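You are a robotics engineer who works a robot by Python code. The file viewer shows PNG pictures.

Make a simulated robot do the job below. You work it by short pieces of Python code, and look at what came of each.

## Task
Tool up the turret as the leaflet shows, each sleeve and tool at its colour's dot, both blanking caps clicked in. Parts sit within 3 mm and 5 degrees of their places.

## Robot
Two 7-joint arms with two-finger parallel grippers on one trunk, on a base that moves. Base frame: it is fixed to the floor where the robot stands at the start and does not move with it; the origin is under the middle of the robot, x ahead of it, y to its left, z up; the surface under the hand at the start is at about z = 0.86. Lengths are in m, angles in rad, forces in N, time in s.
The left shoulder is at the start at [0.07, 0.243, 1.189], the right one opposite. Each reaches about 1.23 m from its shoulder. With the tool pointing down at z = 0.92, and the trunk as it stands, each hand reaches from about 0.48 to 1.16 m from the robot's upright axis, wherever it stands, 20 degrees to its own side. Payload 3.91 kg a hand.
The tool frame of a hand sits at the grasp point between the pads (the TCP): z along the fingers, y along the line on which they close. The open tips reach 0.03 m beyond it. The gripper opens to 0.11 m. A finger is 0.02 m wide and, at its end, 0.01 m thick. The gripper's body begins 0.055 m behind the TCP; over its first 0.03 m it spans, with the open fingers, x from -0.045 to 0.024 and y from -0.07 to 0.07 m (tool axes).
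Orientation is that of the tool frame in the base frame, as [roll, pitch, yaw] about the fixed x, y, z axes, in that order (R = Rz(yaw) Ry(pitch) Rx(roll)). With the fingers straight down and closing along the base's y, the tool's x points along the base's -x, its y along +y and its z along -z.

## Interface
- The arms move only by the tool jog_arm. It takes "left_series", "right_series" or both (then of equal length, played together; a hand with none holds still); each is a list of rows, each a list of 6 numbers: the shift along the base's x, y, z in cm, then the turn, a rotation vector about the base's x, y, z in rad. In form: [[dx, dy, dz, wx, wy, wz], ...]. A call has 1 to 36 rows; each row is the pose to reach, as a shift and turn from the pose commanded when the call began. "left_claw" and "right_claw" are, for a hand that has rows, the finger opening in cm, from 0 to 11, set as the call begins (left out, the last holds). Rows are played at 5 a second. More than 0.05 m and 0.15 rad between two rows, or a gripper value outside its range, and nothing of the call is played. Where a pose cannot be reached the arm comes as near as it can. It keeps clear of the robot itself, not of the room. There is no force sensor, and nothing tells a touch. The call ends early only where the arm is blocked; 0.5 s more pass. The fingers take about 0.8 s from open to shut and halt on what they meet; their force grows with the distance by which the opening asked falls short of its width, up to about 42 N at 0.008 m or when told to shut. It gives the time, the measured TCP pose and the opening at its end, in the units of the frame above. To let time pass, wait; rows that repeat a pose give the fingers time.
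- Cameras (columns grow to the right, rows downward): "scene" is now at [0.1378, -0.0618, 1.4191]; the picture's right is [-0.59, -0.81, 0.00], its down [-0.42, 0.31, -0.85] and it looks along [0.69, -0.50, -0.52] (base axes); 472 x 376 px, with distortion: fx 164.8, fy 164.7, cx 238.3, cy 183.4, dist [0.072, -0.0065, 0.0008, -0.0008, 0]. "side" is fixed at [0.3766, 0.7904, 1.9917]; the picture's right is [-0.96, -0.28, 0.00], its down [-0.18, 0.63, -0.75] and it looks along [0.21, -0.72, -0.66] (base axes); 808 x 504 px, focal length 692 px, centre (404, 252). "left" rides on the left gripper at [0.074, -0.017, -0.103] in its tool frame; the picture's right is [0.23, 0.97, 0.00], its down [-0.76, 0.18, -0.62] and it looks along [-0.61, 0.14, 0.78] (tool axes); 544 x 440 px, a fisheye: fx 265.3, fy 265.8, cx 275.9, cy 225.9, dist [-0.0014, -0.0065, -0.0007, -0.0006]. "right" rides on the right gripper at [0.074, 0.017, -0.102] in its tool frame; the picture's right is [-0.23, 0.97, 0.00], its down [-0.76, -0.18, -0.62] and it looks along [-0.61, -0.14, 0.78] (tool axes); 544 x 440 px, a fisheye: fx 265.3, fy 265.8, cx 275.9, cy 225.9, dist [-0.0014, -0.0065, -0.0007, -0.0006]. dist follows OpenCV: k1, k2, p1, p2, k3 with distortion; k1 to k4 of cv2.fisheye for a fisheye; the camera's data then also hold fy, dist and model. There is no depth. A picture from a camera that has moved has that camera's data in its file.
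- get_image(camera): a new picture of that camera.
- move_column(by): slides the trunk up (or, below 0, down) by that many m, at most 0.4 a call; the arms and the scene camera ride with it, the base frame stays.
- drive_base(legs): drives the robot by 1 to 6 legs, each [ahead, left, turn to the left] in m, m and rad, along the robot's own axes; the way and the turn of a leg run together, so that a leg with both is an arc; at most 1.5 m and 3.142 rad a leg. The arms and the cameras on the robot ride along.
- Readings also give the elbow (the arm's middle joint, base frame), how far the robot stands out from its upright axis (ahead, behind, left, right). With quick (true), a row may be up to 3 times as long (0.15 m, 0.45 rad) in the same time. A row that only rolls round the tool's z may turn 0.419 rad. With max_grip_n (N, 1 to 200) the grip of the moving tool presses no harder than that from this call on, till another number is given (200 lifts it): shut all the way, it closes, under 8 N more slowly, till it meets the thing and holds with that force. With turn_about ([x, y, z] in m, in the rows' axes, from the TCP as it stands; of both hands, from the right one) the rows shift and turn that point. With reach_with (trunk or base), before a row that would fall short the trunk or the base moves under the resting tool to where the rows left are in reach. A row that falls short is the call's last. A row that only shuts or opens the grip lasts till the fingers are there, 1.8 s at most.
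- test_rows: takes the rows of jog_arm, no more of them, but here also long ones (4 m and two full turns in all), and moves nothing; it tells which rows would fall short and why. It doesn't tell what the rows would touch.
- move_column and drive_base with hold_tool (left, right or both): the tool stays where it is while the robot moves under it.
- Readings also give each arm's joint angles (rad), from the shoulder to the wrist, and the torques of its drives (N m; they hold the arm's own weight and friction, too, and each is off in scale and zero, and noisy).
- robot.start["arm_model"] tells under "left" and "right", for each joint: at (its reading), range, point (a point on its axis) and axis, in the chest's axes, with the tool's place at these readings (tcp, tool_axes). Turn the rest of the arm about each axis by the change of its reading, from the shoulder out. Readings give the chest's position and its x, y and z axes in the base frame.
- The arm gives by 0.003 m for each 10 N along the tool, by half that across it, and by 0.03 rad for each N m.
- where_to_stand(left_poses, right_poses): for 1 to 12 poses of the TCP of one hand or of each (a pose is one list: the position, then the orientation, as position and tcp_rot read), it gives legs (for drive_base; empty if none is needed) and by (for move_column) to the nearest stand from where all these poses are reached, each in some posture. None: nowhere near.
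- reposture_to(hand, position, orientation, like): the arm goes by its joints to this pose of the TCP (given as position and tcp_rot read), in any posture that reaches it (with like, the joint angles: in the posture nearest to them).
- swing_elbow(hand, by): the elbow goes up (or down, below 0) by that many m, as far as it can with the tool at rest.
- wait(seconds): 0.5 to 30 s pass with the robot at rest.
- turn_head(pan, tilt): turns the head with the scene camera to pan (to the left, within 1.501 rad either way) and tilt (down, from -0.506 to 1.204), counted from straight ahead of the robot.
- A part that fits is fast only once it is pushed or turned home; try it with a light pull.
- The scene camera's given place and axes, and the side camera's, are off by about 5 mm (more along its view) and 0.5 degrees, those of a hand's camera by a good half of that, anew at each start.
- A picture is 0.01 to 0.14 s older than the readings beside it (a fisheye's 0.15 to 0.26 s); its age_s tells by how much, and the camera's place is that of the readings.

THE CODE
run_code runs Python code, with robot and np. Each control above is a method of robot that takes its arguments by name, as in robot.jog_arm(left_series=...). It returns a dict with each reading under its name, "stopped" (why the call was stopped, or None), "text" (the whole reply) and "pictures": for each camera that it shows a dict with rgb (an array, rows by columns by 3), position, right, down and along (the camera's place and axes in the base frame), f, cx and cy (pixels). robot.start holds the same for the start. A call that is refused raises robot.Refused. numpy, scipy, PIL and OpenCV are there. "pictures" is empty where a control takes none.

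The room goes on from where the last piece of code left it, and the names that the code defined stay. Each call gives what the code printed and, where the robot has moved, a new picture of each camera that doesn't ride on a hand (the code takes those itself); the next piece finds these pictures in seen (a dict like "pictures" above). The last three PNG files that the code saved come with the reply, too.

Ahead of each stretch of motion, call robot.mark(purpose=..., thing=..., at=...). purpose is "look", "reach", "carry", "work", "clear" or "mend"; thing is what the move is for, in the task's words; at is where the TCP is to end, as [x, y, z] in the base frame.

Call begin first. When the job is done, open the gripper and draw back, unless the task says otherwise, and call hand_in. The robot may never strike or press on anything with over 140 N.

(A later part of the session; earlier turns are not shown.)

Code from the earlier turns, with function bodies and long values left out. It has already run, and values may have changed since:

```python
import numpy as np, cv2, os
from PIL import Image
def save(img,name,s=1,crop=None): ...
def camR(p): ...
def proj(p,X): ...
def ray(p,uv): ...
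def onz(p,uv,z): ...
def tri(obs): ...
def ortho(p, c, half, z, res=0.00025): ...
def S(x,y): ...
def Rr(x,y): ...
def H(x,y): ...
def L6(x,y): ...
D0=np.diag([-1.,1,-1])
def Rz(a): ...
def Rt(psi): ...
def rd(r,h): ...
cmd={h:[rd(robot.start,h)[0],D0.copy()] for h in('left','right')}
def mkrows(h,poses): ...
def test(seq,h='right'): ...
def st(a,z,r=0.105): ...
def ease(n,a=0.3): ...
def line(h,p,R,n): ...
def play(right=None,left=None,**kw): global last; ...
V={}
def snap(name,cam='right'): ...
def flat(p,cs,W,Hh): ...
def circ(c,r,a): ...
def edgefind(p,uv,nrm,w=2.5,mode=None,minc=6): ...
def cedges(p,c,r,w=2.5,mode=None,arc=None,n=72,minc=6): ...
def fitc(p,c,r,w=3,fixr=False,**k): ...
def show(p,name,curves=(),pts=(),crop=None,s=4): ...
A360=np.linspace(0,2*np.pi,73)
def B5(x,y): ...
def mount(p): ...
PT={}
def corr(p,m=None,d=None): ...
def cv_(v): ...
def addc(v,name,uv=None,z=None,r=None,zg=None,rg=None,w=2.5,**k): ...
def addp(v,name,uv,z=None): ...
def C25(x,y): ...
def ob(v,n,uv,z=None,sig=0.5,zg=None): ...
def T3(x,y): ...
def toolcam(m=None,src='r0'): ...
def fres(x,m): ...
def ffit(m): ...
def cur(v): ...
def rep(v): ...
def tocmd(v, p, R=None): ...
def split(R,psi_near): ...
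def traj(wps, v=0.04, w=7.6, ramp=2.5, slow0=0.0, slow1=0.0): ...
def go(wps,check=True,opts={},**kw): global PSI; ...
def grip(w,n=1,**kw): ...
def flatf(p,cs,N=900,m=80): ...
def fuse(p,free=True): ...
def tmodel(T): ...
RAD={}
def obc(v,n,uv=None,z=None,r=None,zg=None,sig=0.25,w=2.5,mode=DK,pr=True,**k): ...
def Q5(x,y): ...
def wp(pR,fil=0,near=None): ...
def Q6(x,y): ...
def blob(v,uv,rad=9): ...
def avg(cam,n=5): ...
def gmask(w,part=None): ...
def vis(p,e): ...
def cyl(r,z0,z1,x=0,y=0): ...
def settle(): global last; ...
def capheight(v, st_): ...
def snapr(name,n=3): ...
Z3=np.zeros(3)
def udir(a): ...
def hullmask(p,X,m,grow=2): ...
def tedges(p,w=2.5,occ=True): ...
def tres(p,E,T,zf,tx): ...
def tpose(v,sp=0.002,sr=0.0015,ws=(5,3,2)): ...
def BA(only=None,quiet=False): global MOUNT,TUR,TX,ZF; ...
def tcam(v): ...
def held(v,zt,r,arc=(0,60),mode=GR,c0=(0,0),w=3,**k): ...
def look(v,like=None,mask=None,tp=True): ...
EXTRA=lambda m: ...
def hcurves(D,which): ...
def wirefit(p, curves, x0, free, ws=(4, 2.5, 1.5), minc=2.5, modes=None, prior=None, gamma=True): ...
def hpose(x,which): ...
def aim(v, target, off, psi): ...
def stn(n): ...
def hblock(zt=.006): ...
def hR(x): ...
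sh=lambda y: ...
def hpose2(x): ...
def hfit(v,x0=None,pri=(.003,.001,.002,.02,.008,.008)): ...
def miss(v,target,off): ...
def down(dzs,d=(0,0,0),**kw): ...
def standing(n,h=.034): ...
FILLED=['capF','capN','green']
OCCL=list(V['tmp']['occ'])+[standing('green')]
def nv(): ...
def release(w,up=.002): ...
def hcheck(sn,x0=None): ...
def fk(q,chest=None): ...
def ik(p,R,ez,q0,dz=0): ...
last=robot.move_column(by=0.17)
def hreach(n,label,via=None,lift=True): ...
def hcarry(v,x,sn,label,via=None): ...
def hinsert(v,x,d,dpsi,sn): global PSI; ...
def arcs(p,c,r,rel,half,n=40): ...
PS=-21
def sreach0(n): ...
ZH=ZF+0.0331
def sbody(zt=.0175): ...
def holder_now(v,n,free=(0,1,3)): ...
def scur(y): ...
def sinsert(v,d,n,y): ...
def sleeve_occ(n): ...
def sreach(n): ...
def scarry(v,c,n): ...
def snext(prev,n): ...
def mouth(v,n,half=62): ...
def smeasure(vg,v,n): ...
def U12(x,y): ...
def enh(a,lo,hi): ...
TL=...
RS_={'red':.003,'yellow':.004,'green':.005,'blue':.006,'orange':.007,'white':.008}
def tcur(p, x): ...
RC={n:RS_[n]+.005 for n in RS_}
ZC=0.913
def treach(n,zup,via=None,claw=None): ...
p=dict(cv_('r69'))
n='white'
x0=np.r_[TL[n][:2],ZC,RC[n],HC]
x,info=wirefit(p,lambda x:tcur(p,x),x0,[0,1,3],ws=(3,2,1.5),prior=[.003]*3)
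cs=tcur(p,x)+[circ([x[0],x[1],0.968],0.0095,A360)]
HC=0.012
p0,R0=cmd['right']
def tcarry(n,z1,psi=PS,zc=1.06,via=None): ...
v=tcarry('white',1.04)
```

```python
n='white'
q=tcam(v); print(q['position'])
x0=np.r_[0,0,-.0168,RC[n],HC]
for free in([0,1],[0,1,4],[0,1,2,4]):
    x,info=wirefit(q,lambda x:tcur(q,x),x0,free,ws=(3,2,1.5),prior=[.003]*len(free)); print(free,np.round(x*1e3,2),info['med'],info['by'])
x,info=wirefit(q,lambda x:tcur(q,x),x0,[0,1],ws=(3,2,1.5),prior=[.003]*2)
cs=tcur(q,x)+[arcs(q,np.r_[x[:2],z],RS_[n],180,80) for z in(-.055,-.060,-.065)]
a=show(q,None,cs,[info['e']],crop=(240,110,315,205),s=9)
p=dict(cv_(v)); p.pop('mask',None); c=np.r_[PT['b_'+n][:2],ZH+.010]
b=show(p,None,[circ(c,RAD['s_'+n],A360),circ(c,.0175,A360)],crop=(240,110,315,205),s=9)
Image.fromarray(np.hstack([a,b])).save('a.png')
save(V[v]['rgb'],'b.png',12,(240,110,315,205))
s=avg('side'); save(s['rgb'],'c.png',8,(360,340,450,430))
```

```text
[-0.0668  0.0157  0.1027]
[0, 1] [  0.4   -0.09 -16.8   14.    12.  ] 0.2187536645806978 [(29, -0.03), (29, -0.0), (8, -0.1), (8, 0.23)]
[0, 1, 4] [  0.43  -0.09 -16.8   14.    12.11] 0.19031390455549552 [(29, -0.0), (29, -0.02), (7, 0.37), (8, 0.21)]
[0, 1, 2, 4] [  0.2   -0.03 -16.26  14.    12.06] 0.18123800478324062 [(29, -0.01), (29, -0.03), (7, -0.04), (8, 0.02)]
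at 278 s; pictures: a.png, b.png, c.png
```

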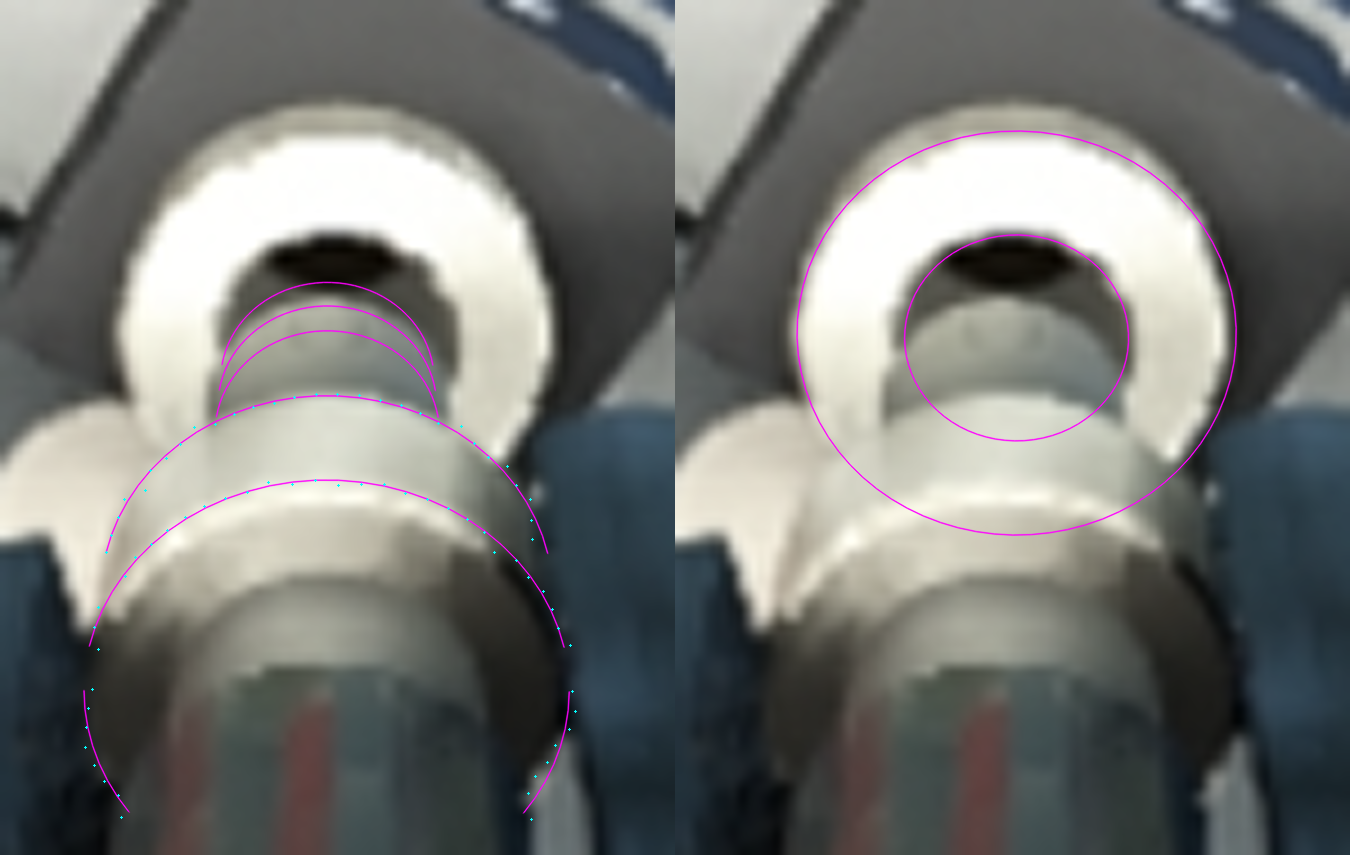

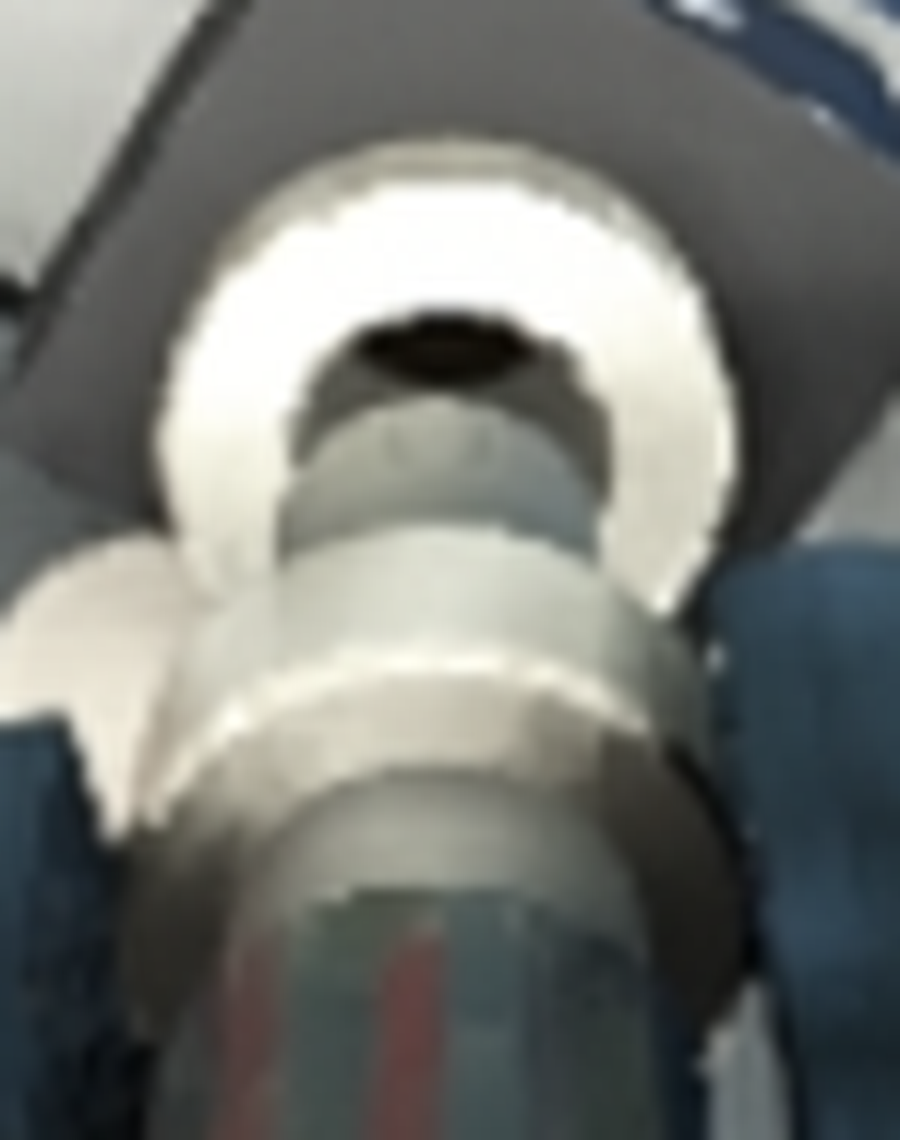

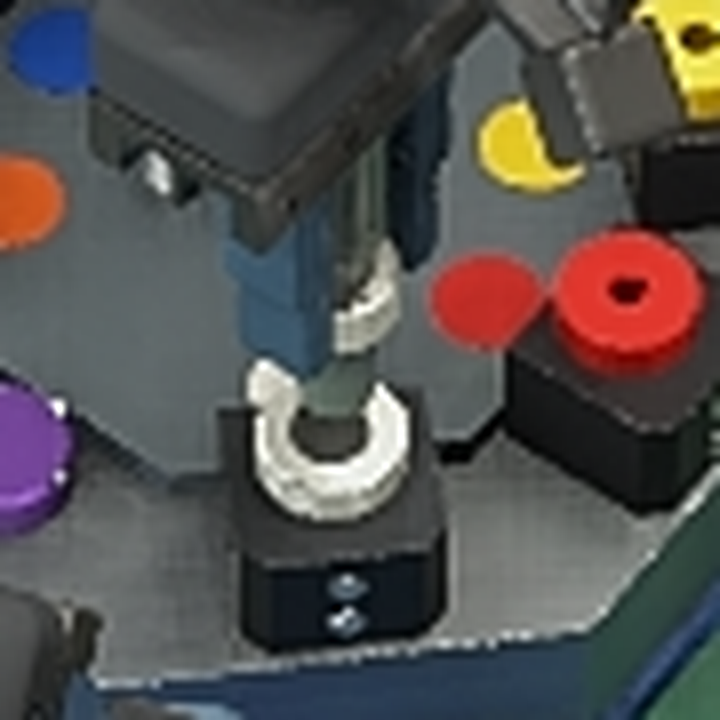

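```python
def scur2(p,x): # x,y,ztop,rflange,rmouth
    return [arcs(p,x[:3],x[3],180,95,40),arcs(p,x[:3]-[0,0,.010],x[3],180,60,25),arcs(p,x[:3],x[4],180,85,30)]
p=dict(cv_(v)); p.pop('mask',None); c=np.r_[PT['b_'+n][:2],ZH+.010]
for free in([0,1,4],[0,1,3,4],[0,1,2,3,4]):
    s0=np.r_[c,.0175,.0095]; xs,info=wirefit(p,lambda x:scur2(p,x),s0,free,ws=(2,1.5,1.2),prior=[.002]*len(free)); print(free,np.round((xs-s0)*1e3,2),xs,info['med'],info['by'])
b=show(p,None,scur2(p,xs),[info['e']],crop=(240,110,315,205),s=9)
def shcur(q,y): # x,y,zend,r
    d=y[:2]-q['position'][:2]; a=np.arctan2(d[1],d[0])
    return [arcs(q,y[:3],y[3],180,70,24)]
for free in([1,2],[1,2,3]):
    y0=np.r_[x[0],x[1],-.0615,.008]; y,info=wirefit(q,lambda y:shcur(q,y),y0,free,ws=(2,1.5,1.2),prior=[.003]*len(free)); print(np.round(y*1e3,2),info['med'],info['by'])
a=show(q,None,shcur(q,y),[info['e']],crop=(240,110,315,205),s=9)
Image.fromarray(np.hstack([a,b])).save('a.png')
Image.fromarray(np.hstack([show(V[k],None,crop=(235,140,320,275),s=8) for k in('r70','r71')])).save('b.png')
```

```text
[0, 1, 4] [ 0.28 -0.67  0.    0.    0.22] [0.5947 0.0406 0.9637 0.0175 0.0097] 0.18765793522799096 [(39, 0.02), (22, -0.1), (30, -0.04)]
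[0, 1, 3, 4] [ 0.06 -0.56  0.   -0.23  0.05] [0.5945 0.0407 0.9637 0.0173 0.0095] 0.1662436925047513 [(38, 0.08), (22, -0.09), (30, 0.01)]
[0, 1, 2, 3, 4] [ 0.17 -0.64 -0.36 -0.2   0.06] [0.5946 0.0406 0.9634 0.0173 0.0096] 0.16540066890413613 [(38, 0.07), (22, -0.09), (30, 0.01)]
[  0.4    0.06 -62.07   8.  ] 0.1781173935576725 [(22, 0.05)]
[  0.4   -0.13 -59.55   8.84] 0.090445324270991 [(22, 0.0)]
at 278 s; pictures: a.png, b.png
```

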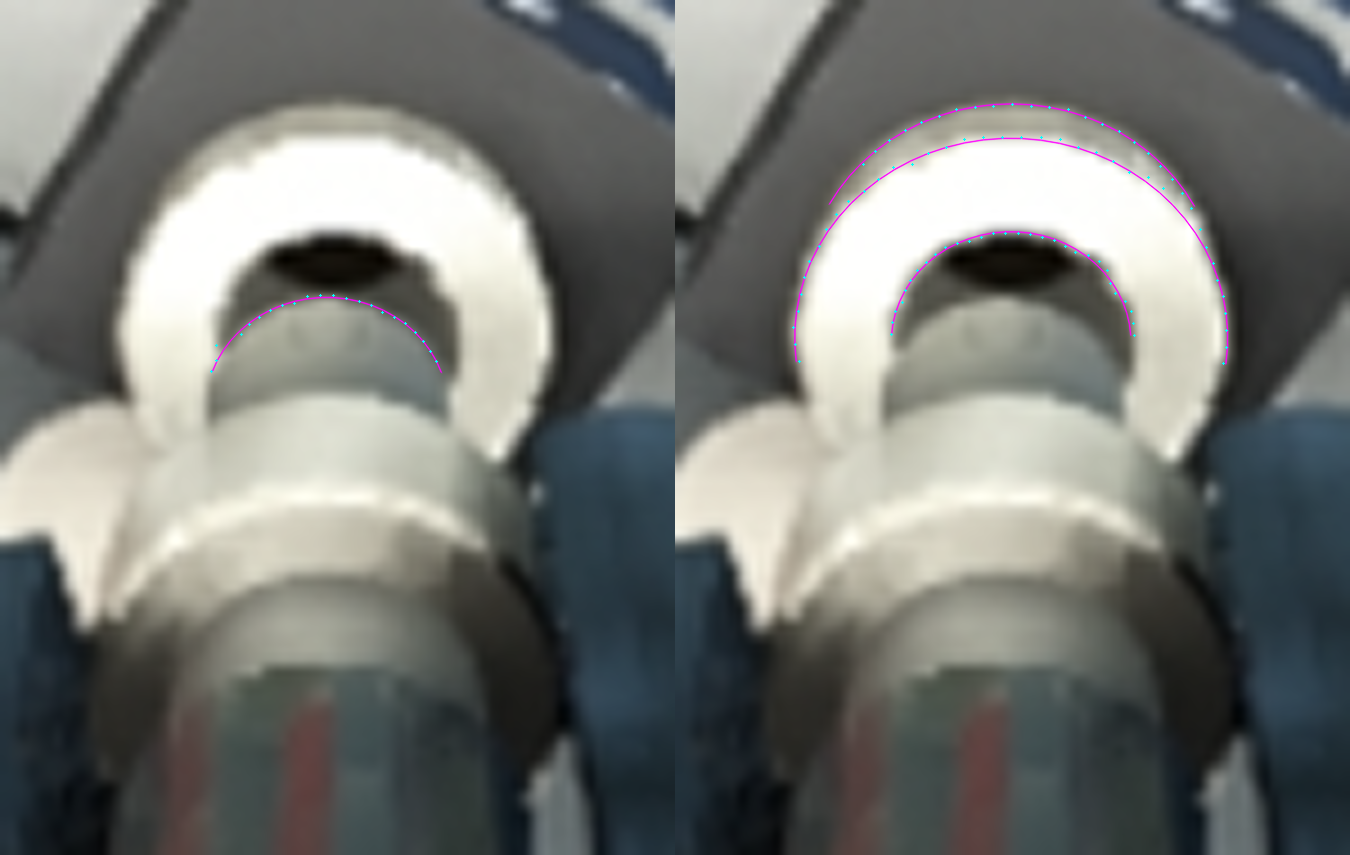

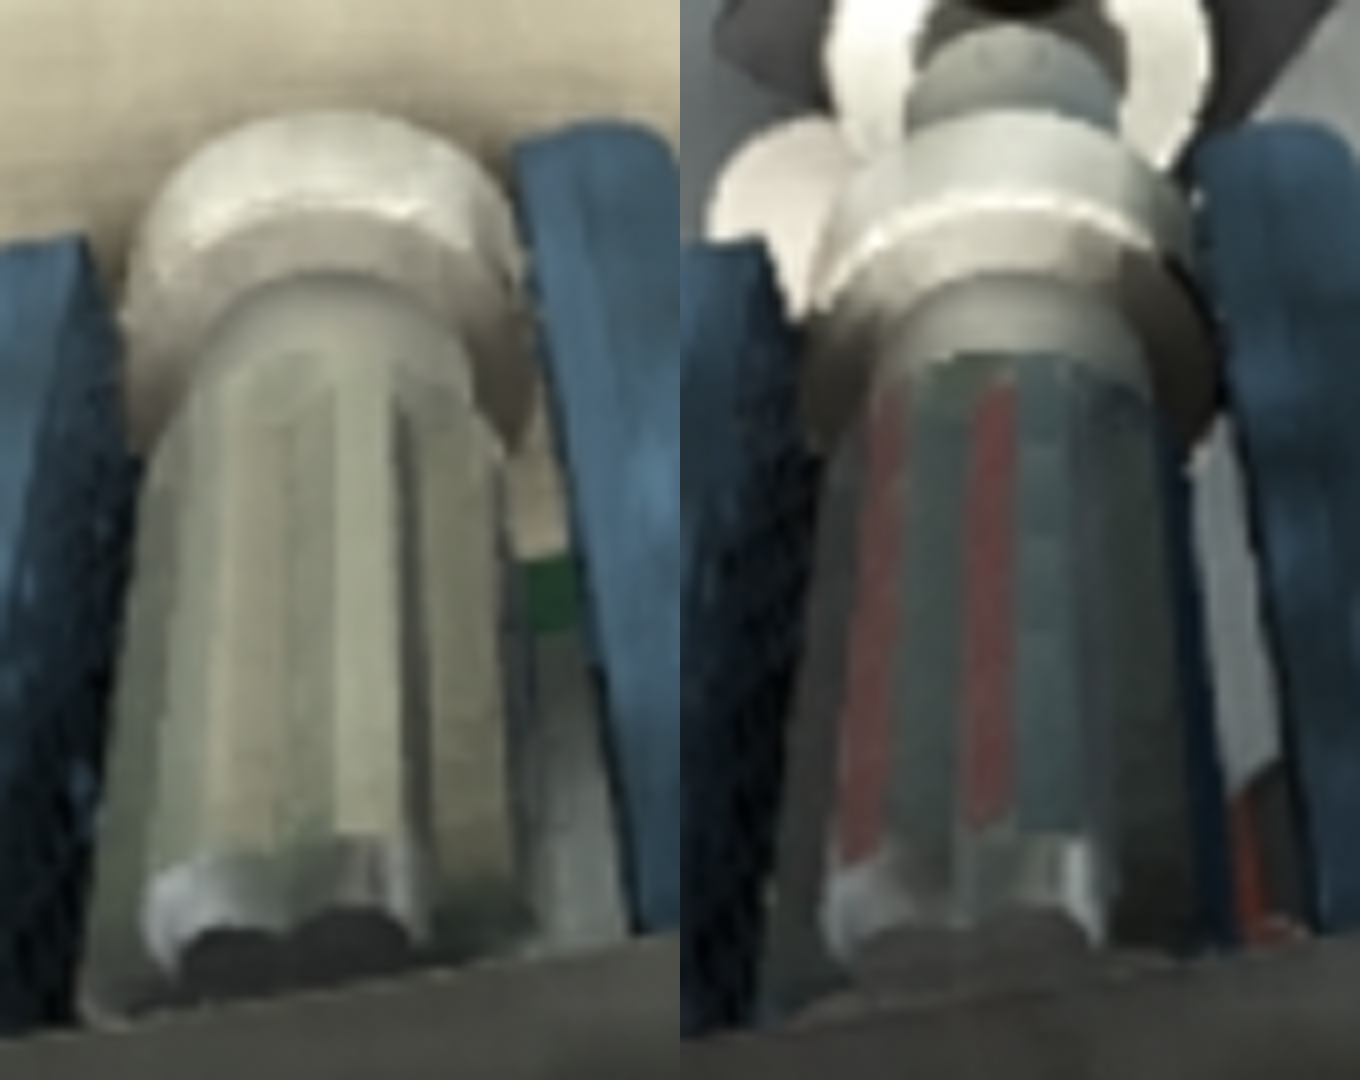

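```python
tgt=np.r_[0.5946,0.0406,ZH+.010]; yt=np.r_[0.0004,-0.0001,-.0592]
d=miss(v,tgt,D0@yt)
p0,R0=cmd['right']
go([(p0-d+[0,0,.004],PS,0,Z3)],opts=dict(v=0.012))
v1=v; v=nv(); look(v,v1)
def tmeas(v,n,rs,rm,zc=-.0168,L=.0305,showit=True,half=85):
    q=tcam(v); x0=np.r_[0,0,zc,RC[n],HC]
    x,i1=wirefit(q,lambda x:tcur(q,x),x0,[0,1],ws=(3,2,1.5),prior=[.003]*2); print('collar',np.round(x*1e3,2),round(i1['med'],2),i1['by'])
    y0=np.r_[x[0],x[1],zc-HC-L,rs]; y,i2=wirefit(q,lambda y:shcur(q,y),y0,[0,1],ws=(1.5,1.2,1.2),prior=[.001]*2); print('shank end',np.round(y*1e3,2),round(i2['med'],2),i2['by'])
    p=dict(cv_(v)); p.pop('mask',None); c=np.r_[PT['b_'+n][:2],ZH+.010]
    s0=np.r_[c,.0173,rm]; f=lambda x:[arcs(p,x[:3],x[3],180,90,40),arcs(p,x[:3]-[0,0,.010],x[3],180,60,25),arcs(p,x[:3],x[4],180,half,30)]
    xs,i3=wirefit(p,f,s0,[0,1,4],ws=(2,1.5,1.2),prior=[.002,.002,.0005]); print('sleeve',np.round((xs-s0)*1e3,2),xs,round(i3['med'],2),i3['by'])
    if showit:
        cr=(240,115,315,210)
        Image.fromarray(np.hstack([show(q,None,tcur(q,x)+shcur(q,y),[i1['e'],i2['e']],crop=cr,s=9),show(p,None,f(xs),[i3['e']],crop=cr,s=9)])).save('a.png')
        save(V[v]['rgb'],'b.png',10,cr)
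    d=miss(v,xs[:3],D0@y[:3]); return x,y,xs,d
x,y,xs,d=tmeas(v,'white',.0089,.0096,half=50)
```

```text
r71 part - target, mm [-1.72  0.43 17.56] tilt mrad [-2.7  3.5] psi -21.04
rows 4 t 278.7 stopped None p [0.5949 0.0429 1.0275] err mm [-1.6  2.9  1.1] rot err [-0.0026  0.0032  0.0009] w 0.0278 q [1.354, 0.482, -1.616, 2.054, -1.815, 1.532, -1.192]
r72 meas-cmd [-1.9  2.   0.4] rot [-2.3  3.   0.8]
r72 dv [ 0.6 -0.5  0.6 -0.2  0.1 -0.8] n 171 med px 0.14 tcp [0.5951 0.0414 1.0274]
collar [  0.4   -0.08 -16.8   14.    12.  ] 0.24 [(26, -0.01), (27, -0.01), (8, -0.01), (6, 0.27)]
shank end [  0.42  -0.1  -59.3    8.9 ] 0.1 [(22, -0.04)]
sleeve [-0.06 -0.68  0.    0.    0.09] [0.5944 0.0406 0.9637 0.0173 0.0097] 0.12 [(32, -0.03), (24, -0.07), (30, 0.01)]
r72 part - target, mm [0.93 0.42 4.39] tilt mrad [-2.5  3.1] psi -21.00
at 279 s; pictures: scene, side, a.png, b.png
```

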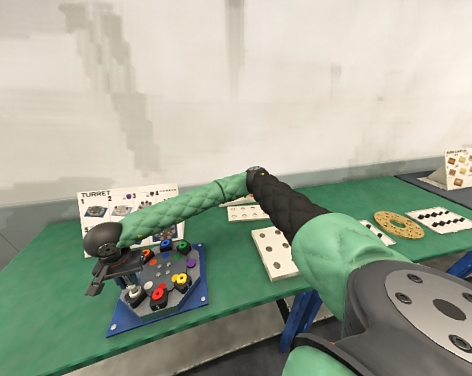

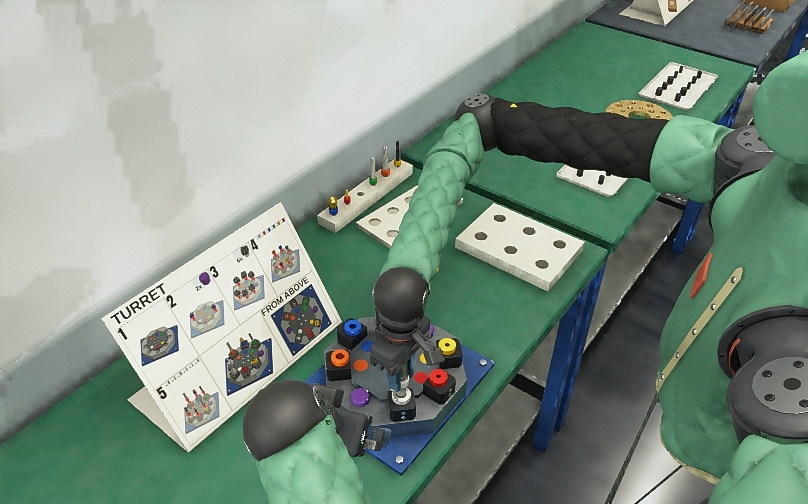

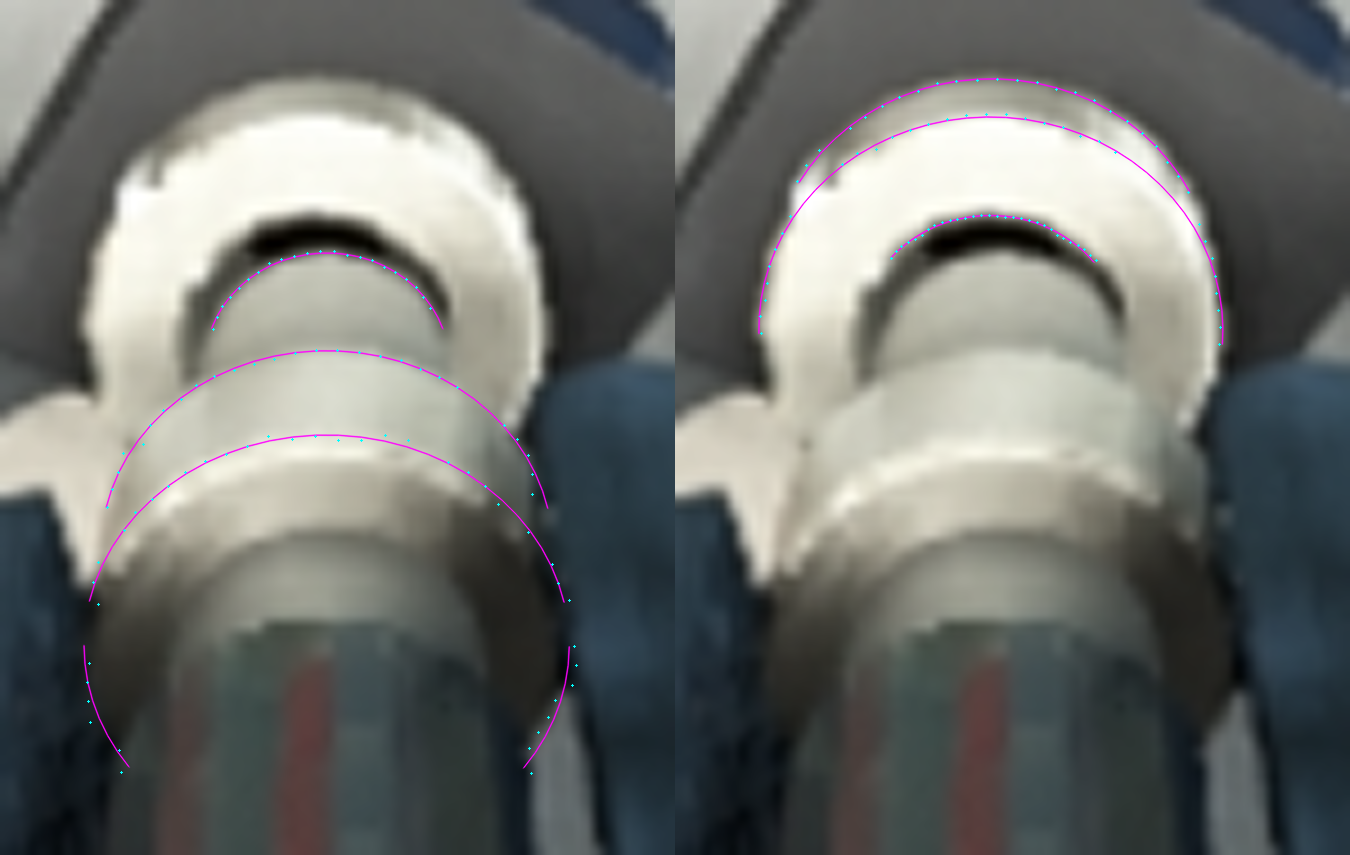

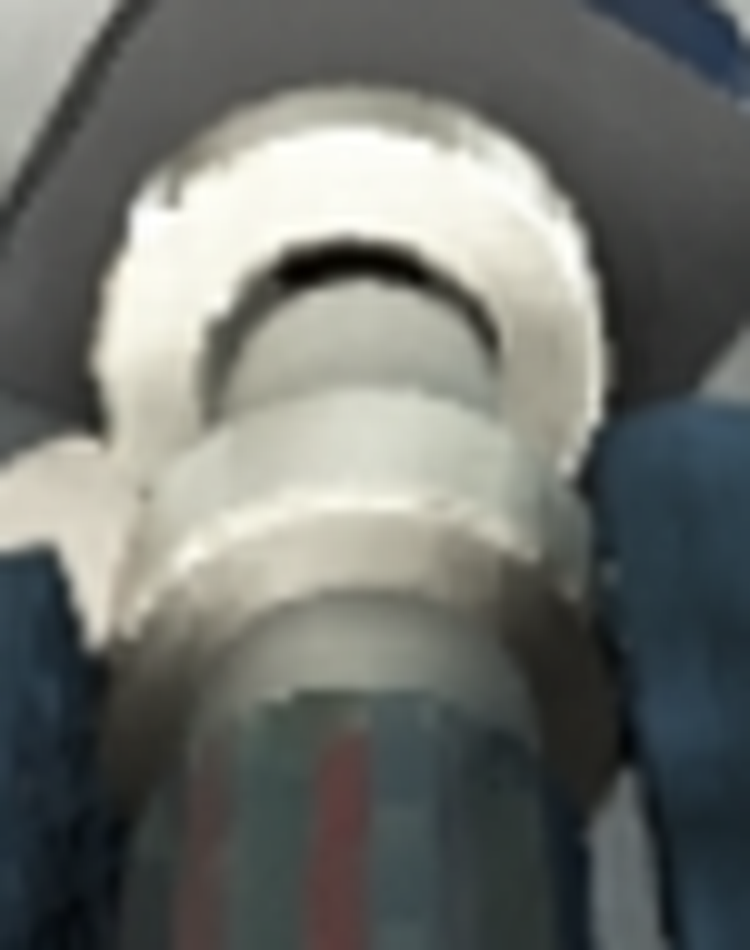

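```python
def tinsert(v,d,n,xs,x,L=.0305):
    p0,R0=cmd['right']; dd=np.array([-d[0],-d[1],0]); g=d[2]
    r=play(right=[(p0+dd+[0,0,-z],R0) for z in(max(g-.003,.001),g-.001,g+.002,g+.006)])
    ez=r['right_position'][2]-cmd['right'][0][2]
    if ez>0.0035: print('BLOCKED'); return False
    ez=down([.006,.014,.021,L-.006,L-.006+.0015])
    v2=nv(); look(v2,v); d2=miss(v2,xs[:3],D0@(x[:3]-[0,0,HC]))
    save(V[v2]['rgb'],'b.png',3,(130,40,430,270)); return v2,d2
res=tinsert(v,d,'white',xs,x); print(res)
```

```text
t 281.0 stopped None p [0.594  0.0428 1.0169] err mm [-1.5  3.2  0.8] rot err [-0.0019  0.005   0.0009] w 0.0278 q [1.344, 0.482, -1.623, 2.049, -1.827, 1.524, -1.194]
t 282.3 stopped None p [0.5934 0.0408 0.9948] err mm [-2.1  1.2  4.7] rot err [-0.0026  0.0032  0.0009] w 0.0278 q [1.319, 0.478, -1.642, 2.033, -1.861, 1.504, -1.203]
r73 meas-cmd [-1.   1.3  5.1] rot [-2.6  3.   1.4]
r73 dv [ 0.2  0.2 -0.7  0.3  0.1 -1.1] n 152 med px 0.15 tcp [0.5947 0.041  0.9944]
r73 part - target, mm [0.55 0.13 1.9 ] tilt mrad [-2.3  3.1] psi -20.98
('r73', array([0.0005, 0.0001, 0.0019]))
at 283 s; pictures: scene, side, b.png
```

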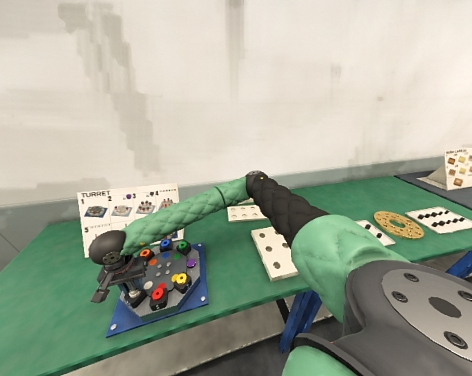

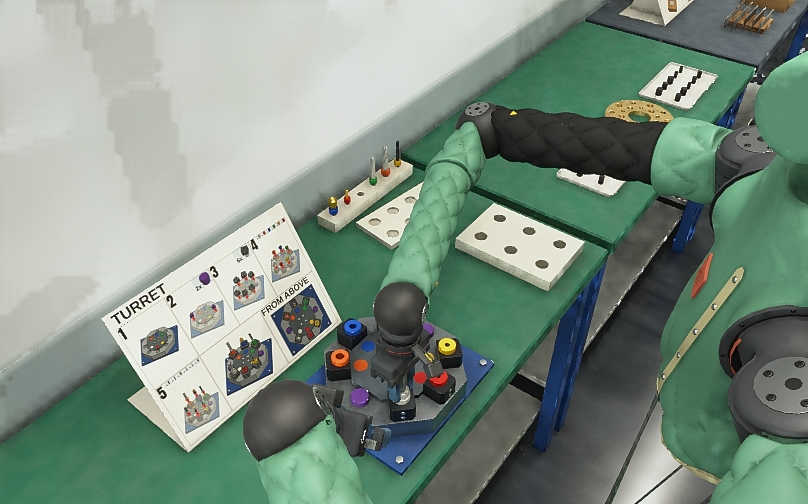

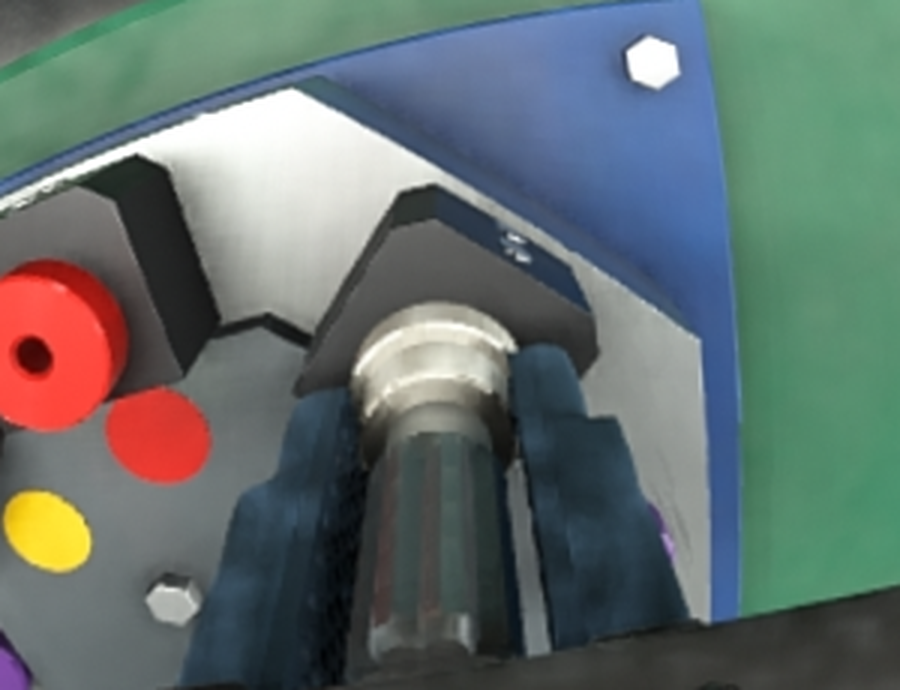

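```python
v='r73'; q=tcam(v); p=dict(cv_(v)); p.pop('mask',None)
x2,i1=wirefit(q,lambda x:tcur(q,x),np.r_[0.0004,0,-.0168,RC[n],HC],[0,1],ws=(2,1.5),prior=[.003]*2); print(np.round(x2*1e3,2),i1['med'],i1['by'])
fing=[np.array([[xx,s*yy,z] for xx,yy in((-.01,.024),(-.01,.014),(.01,.014))]) for s in(-1,1) for z in(-.025,-.030)]
cr=(235,125,325,215)
a=show(q,None,tcur(q,x)+fing,crop=cr,s=8)
b=show(p,None,[arcs(p,xs[:3],xs[3],180,90,40),arcs(p,xs[:3]-[0,0,.01],xs[3],180,60,40)],crop=cr,s=8)
Image.fromarray(np.hstack([a,b])).save('a.png')
s=avg('side'); save(s['rgb'],'c.png',10,(365,355,445,435))
l=avg('left'); save(l['rgb'],'b.png',2)
```

```text
[  0.27  -0.11 -16.8   14.    12.  ] 0.2832482878606208 [(26, 0.01), (27, 0.01), (8, -0.9), (6, -0.35)]
at 283 s; pictures: a.png, c.png, b.png
```

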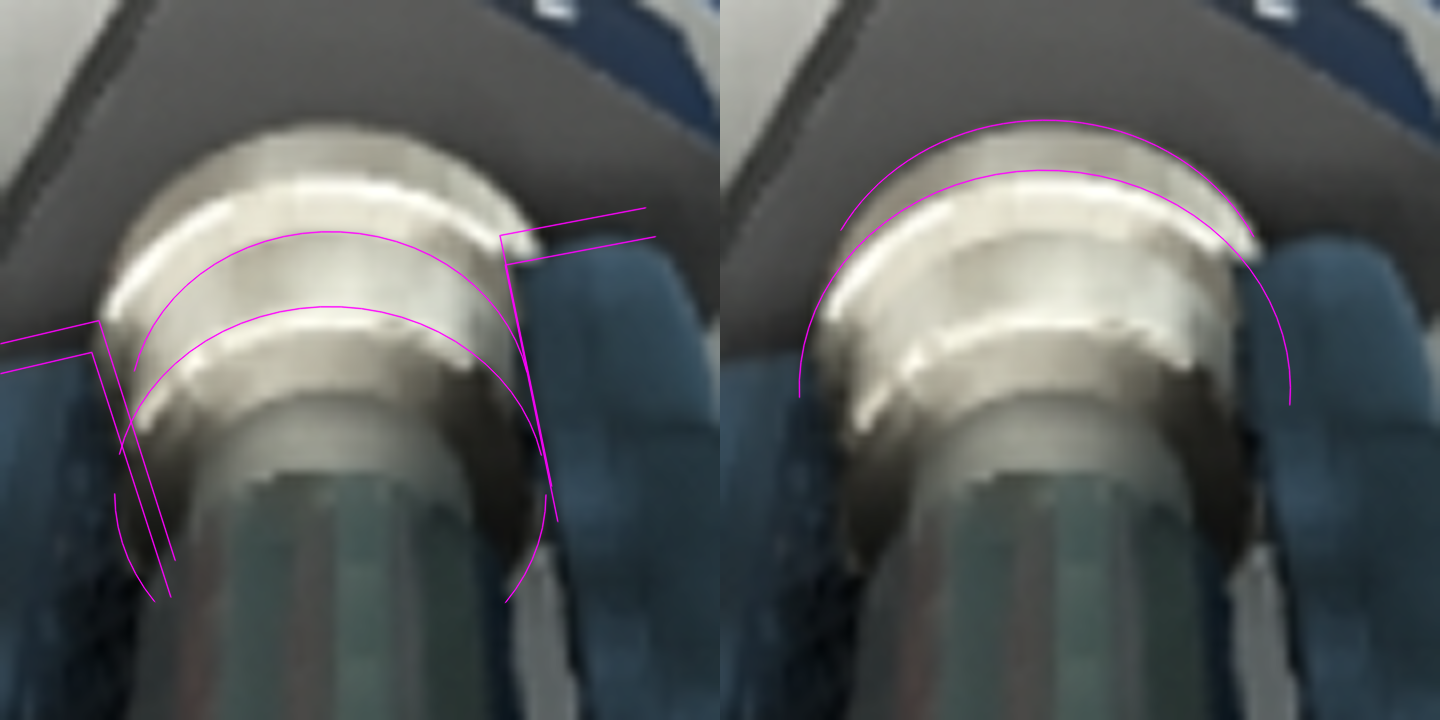

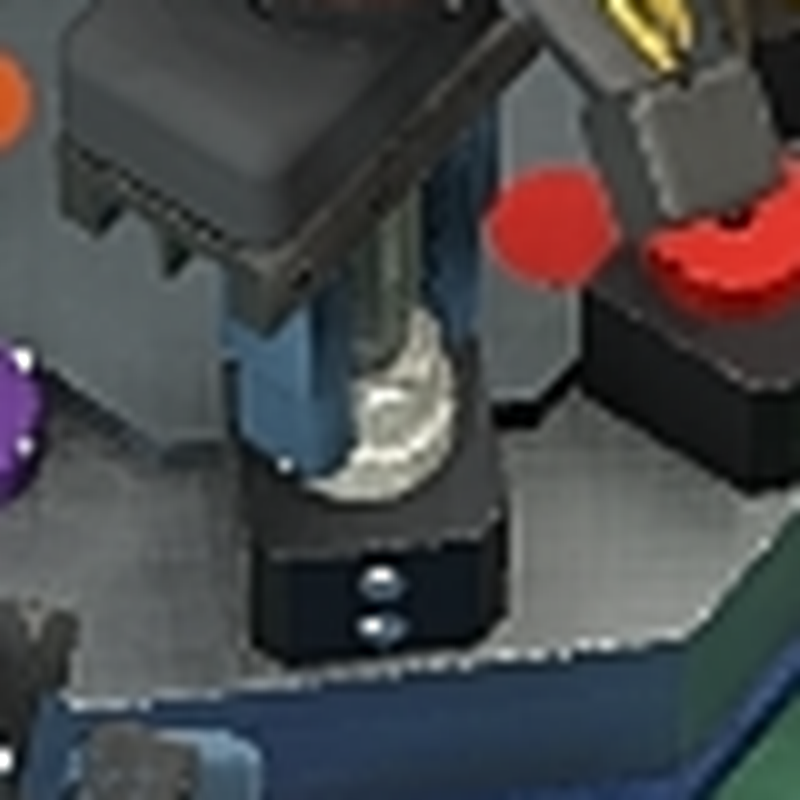

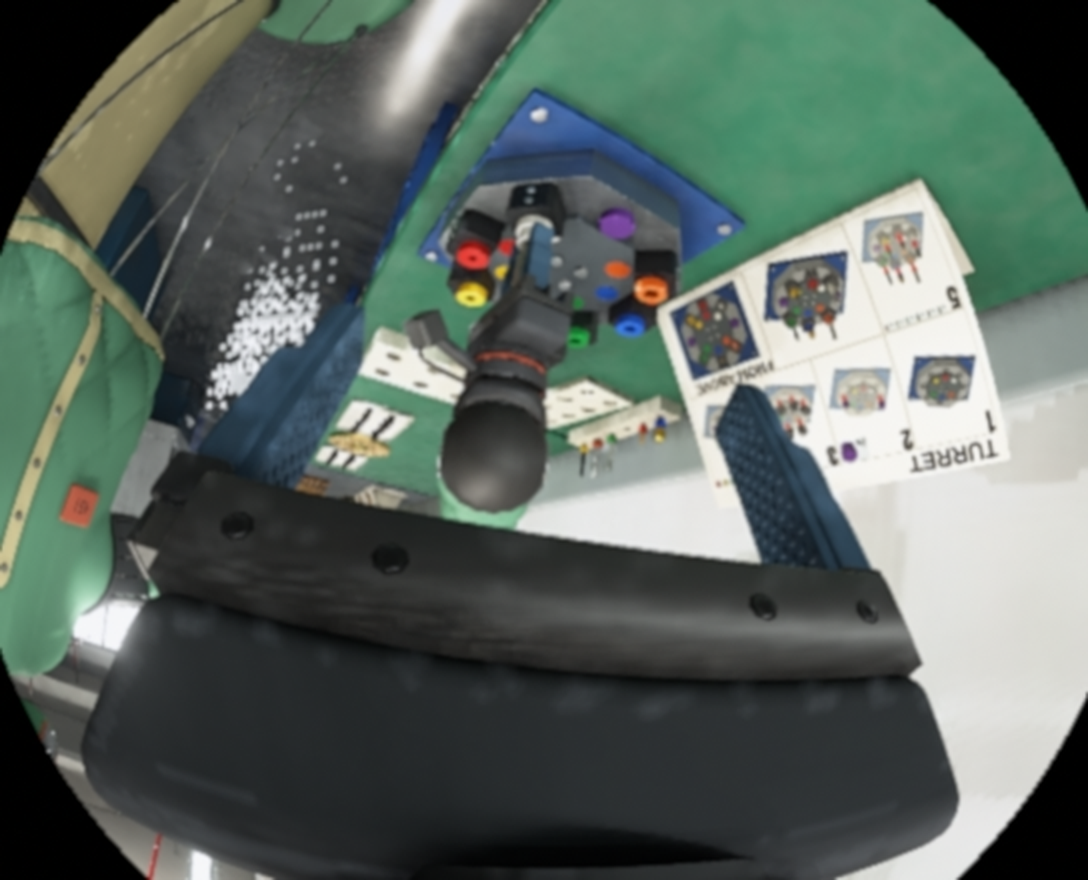

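```python
RS_={'red':.004,'yellow':.005,'green':.006,'blue':.007,'orange':.008,'white':.009}
def tool_occ(n,h=.08): return np.vstack([circ(np.r_[PT['b_'+n][:2],ZH+z],r,A360) for z,r in((.01,.016),(.025,.015),(.01+h,.013))])
def tclear(n,w):
    p0=cmd['right'][0]; robot.mark(purpose='clear',thing=n+' tool',at=[p0[0],p0[1],1.07])
    release(w,up=.004); OCCL.append(tool_occ(n))
tclear('white',4.0)
v=treach('orange',1.087)
def tpre(v,n):
    p=dict(cv_(v)); p.pop('mask',None); x0=np.r_[TL[n][0]+.0006,TL[n][1]-.0008,ZC,RC[n],HC]
    x,info=wirefit(p,lambda x:tcur(p,x),x0,[0,1],ws=(4,2.5,1.5),prior=[.003]*2); print(n,x,np.round((x-x0)*1e3,1),round(info['med'],2),info['by'])
    x3,i3=wirefit(p,lambda x:tcur(p,x),x,[0,1,3],ws=(2,1.5),prior=[.003]*3); print(' free r',np.round((x3-x)*1e3,1),round(i3['med'],2))
    d=cur(v)[0]-x[:3]; print('tcp - collar top',np.round(d*1e3,1))
    show(p,'a.png',tcur(p,x),[info['e']],crop=(190,110,360,290),s=5); save(V[v]['rgb'],'b.png',2)
    return x,d
x,d=tpre(v,'orange')
```

```text
t 283.8 stopped None p [0.595  0.0427 0.996 ] err mm [-0.5  3.1  1.9] rot err [-0.0038  0.0057  0.0009] w 0.0408 q [1.321, 0.478, -1.642, 2.033, -1.857, 1.506, -1.203]
rows 25 t 289.9 stopped None p [ 0.8555 -0.7095  0.9506] err mm [-1.3  1.3 -0.4] rot err [-0.0019  0.005   0.0009] w 0.0408 q [1.29, 1.042, -1.541, 1.082, -1.599, 1.312, -2.733]
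r74 meas-cmd [-1.2  1.9  0.3] rot [-1.8  5.7  1.3]
orange [ 0.8554 -0.7082  0.913   0.013   0.012 ] [-1.4  1.2  0.   0.   0. ] 0.23 [(21, 0.04), (28, -0.13), (8, -0.39), (8, -0.58)]
 free r [-0.2  0.2  0.  -0.2  0. ] 0.13
tcp - collar top [ 0.1 -0.7 38.3]
at 290 s; pictures: scene, side, a.png, b.png
```

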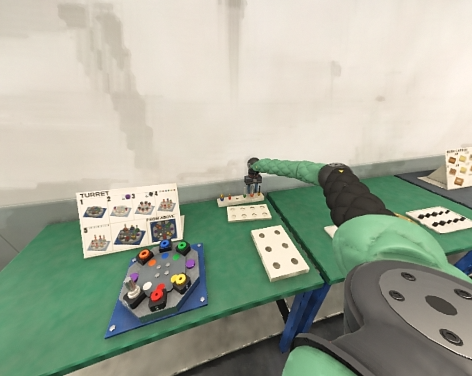

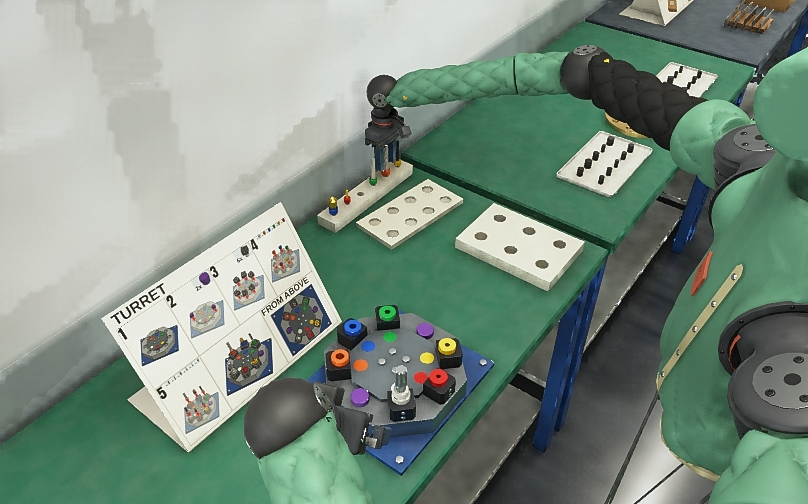

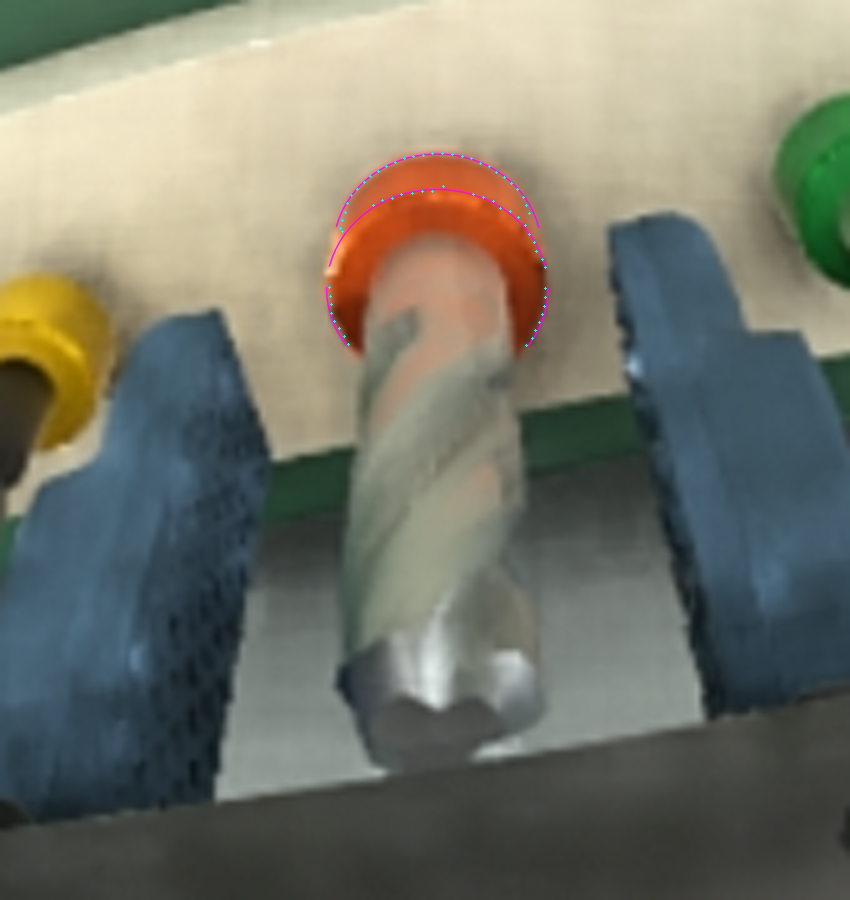

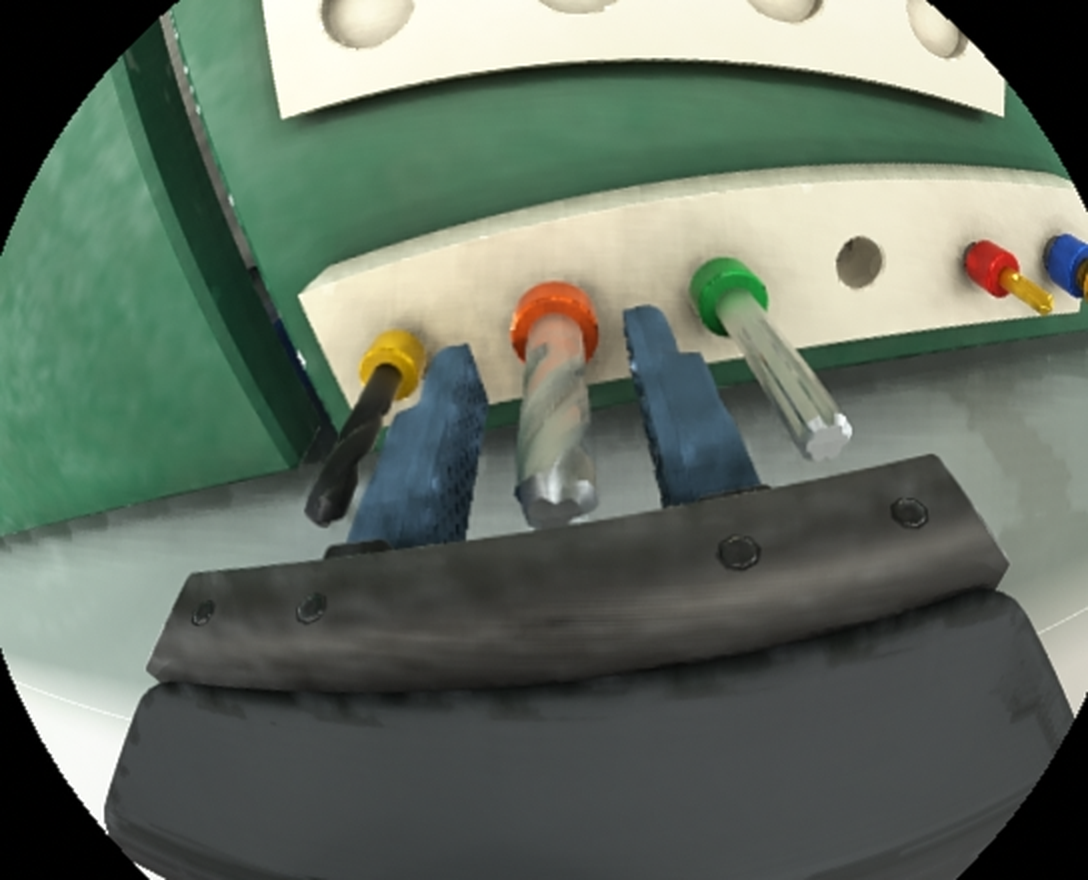

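```python
for k,p in V.items():
    if k.startswith('r') and 'cmd' in p:
        pc,Rc=p['cmd']
        for n in ['blue','orange','white','red','yellow','green']:
            if np.linalg.norm(pc[:2]-PT['b_'+n][:2])<0.01: print(k,n,np.round(pc,4),round(split(Rc,0)[0],1),np.round((cur(k)[0]-pc)*1e3,1))
print([k for k in PT])
```

```text
r26 green [ 0.6796 -0.1506  1.025 ] -66.0 [-0.4  0.1  1.7]
r27 green [ 0.6803 -0.1508  0.999 ] -65.5 [0.1 0.5 1.8]
r28 green [ 0.6801 -0.1512  0.9568] -65.5 [-0.1  0.   3.5]
r30 yellow [ 0.5413 -0.0979  1.0025] -155.6 [-0.2  0.4  1.5]
r31 yellow [ 0.5415 -0.0976  0.9554] -156.1 [-0.6  0.2  4.7]
r32 yellow [ 0.5415 -0.0976  1.1284] -156.1 [-1.3  1.3  0.8]
r34 red [ 0.5392 -0.0173  1.002 ] 159.1 [-1.5  1.7  1.7]
r35 red [ 0.5399 -0.0183  0.9555] 158.7 [-1.6  1.7  5.2]
r37 white [0.5945 0.0409 1.002 ] 114.1 [-1.   1.4  1.8]
r38 white [0.5949 0.04   0.9561] 114.1 [-0.8  1.9  4.8]
r40 orange [ 0.7328 -0.0124  1.002 ] 24.1 [-0.9  1.1  1.8]
r41 orange [ 0.733  -0.0131  0.955 ] 24.1 [-0.3  0.9  4.6]
r43 blue [ 0.7349 -0.0926  1.002 ] -20.9 [-0.4  1.1  1.6]
r44 blue [ 0.7362 -0.0933  0.9563] -20.8 [-0.2  0.9  4.5]
r47 orange [ 0.7338 -0.013   1.0135] -21.0 [-0.2  0.6  2.1]
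r48 orange [ 0.7323 -0.0118  0.9768] -21.0 [0.2 0.4 4.2]
r51 red [ 0.5395 -0.0177  1.0125] -21.0 [0.4 0.4 2.3]
r52 red [ 0.5393 -0.0174  0.9774] -21.0 [0.  0.3 4. ]
r55 blue [ 0.7352 -0.093   1.0125] -21.0 [-0.4  1.1  2. ]
r56 blue [ 0.7353 -0.0934  0.9779] -21.0 [-0.3  1.   4.9]
r59 yellow [ 0.5415 -0.0979  1.0125] -21.0 [-0.2  1.7  1.4]
r60 yellow [ 0.541  -0.098   0.9787] -21.0 [-0.5  1.   3.4]
r63 green [ 0.6799 -0.1511  1.0125] -21.0 [-0.9  0.9  1.3]
r64 green [ 0.6811 -0.1511  0.9787] -21.0 [-0.6  0.9  3.3]
r67 white [0.5947 0.0405 1.0125] -21.0 [-0.9  1.   1.5]
r68 white [0.5957 0.0398 0.9774] -21.0 [-0.9  0.6  3.6]
r71 white [0.5947 0.0405 1.04  ] -21.0 [-2.   1.   0.5]
r72 white [0.5965 0.04   1.0264] -21.0 [-1.3  1.4  1. ]
r73 white [0.5955 0.0396 0.9901] -21.0 [-0.9  1.4  4.4]
['s_white', 's_blue', 's_red', 's_green', 's_yellow', 's_orange', 'hFR', 'hFL', 'hML', 'hMR', 'capA', 'capB', 'sr1', 'sr2', 'sr3', 'hr1', 'hr2', 'tr1', 'b_capF', 'b_orange', 'b_white', 'b_blue', 'o0', 'o1', 'o2', 'o3', 'b_capN', 'b_green', 'b_red', 'o4', 'b_yellow', 'o5', 'o6', 'o7', 'bolt1', 'bolt2', 'hNL', 'hr3']
at 290 s; pictures: none, as the robot has not moved
```

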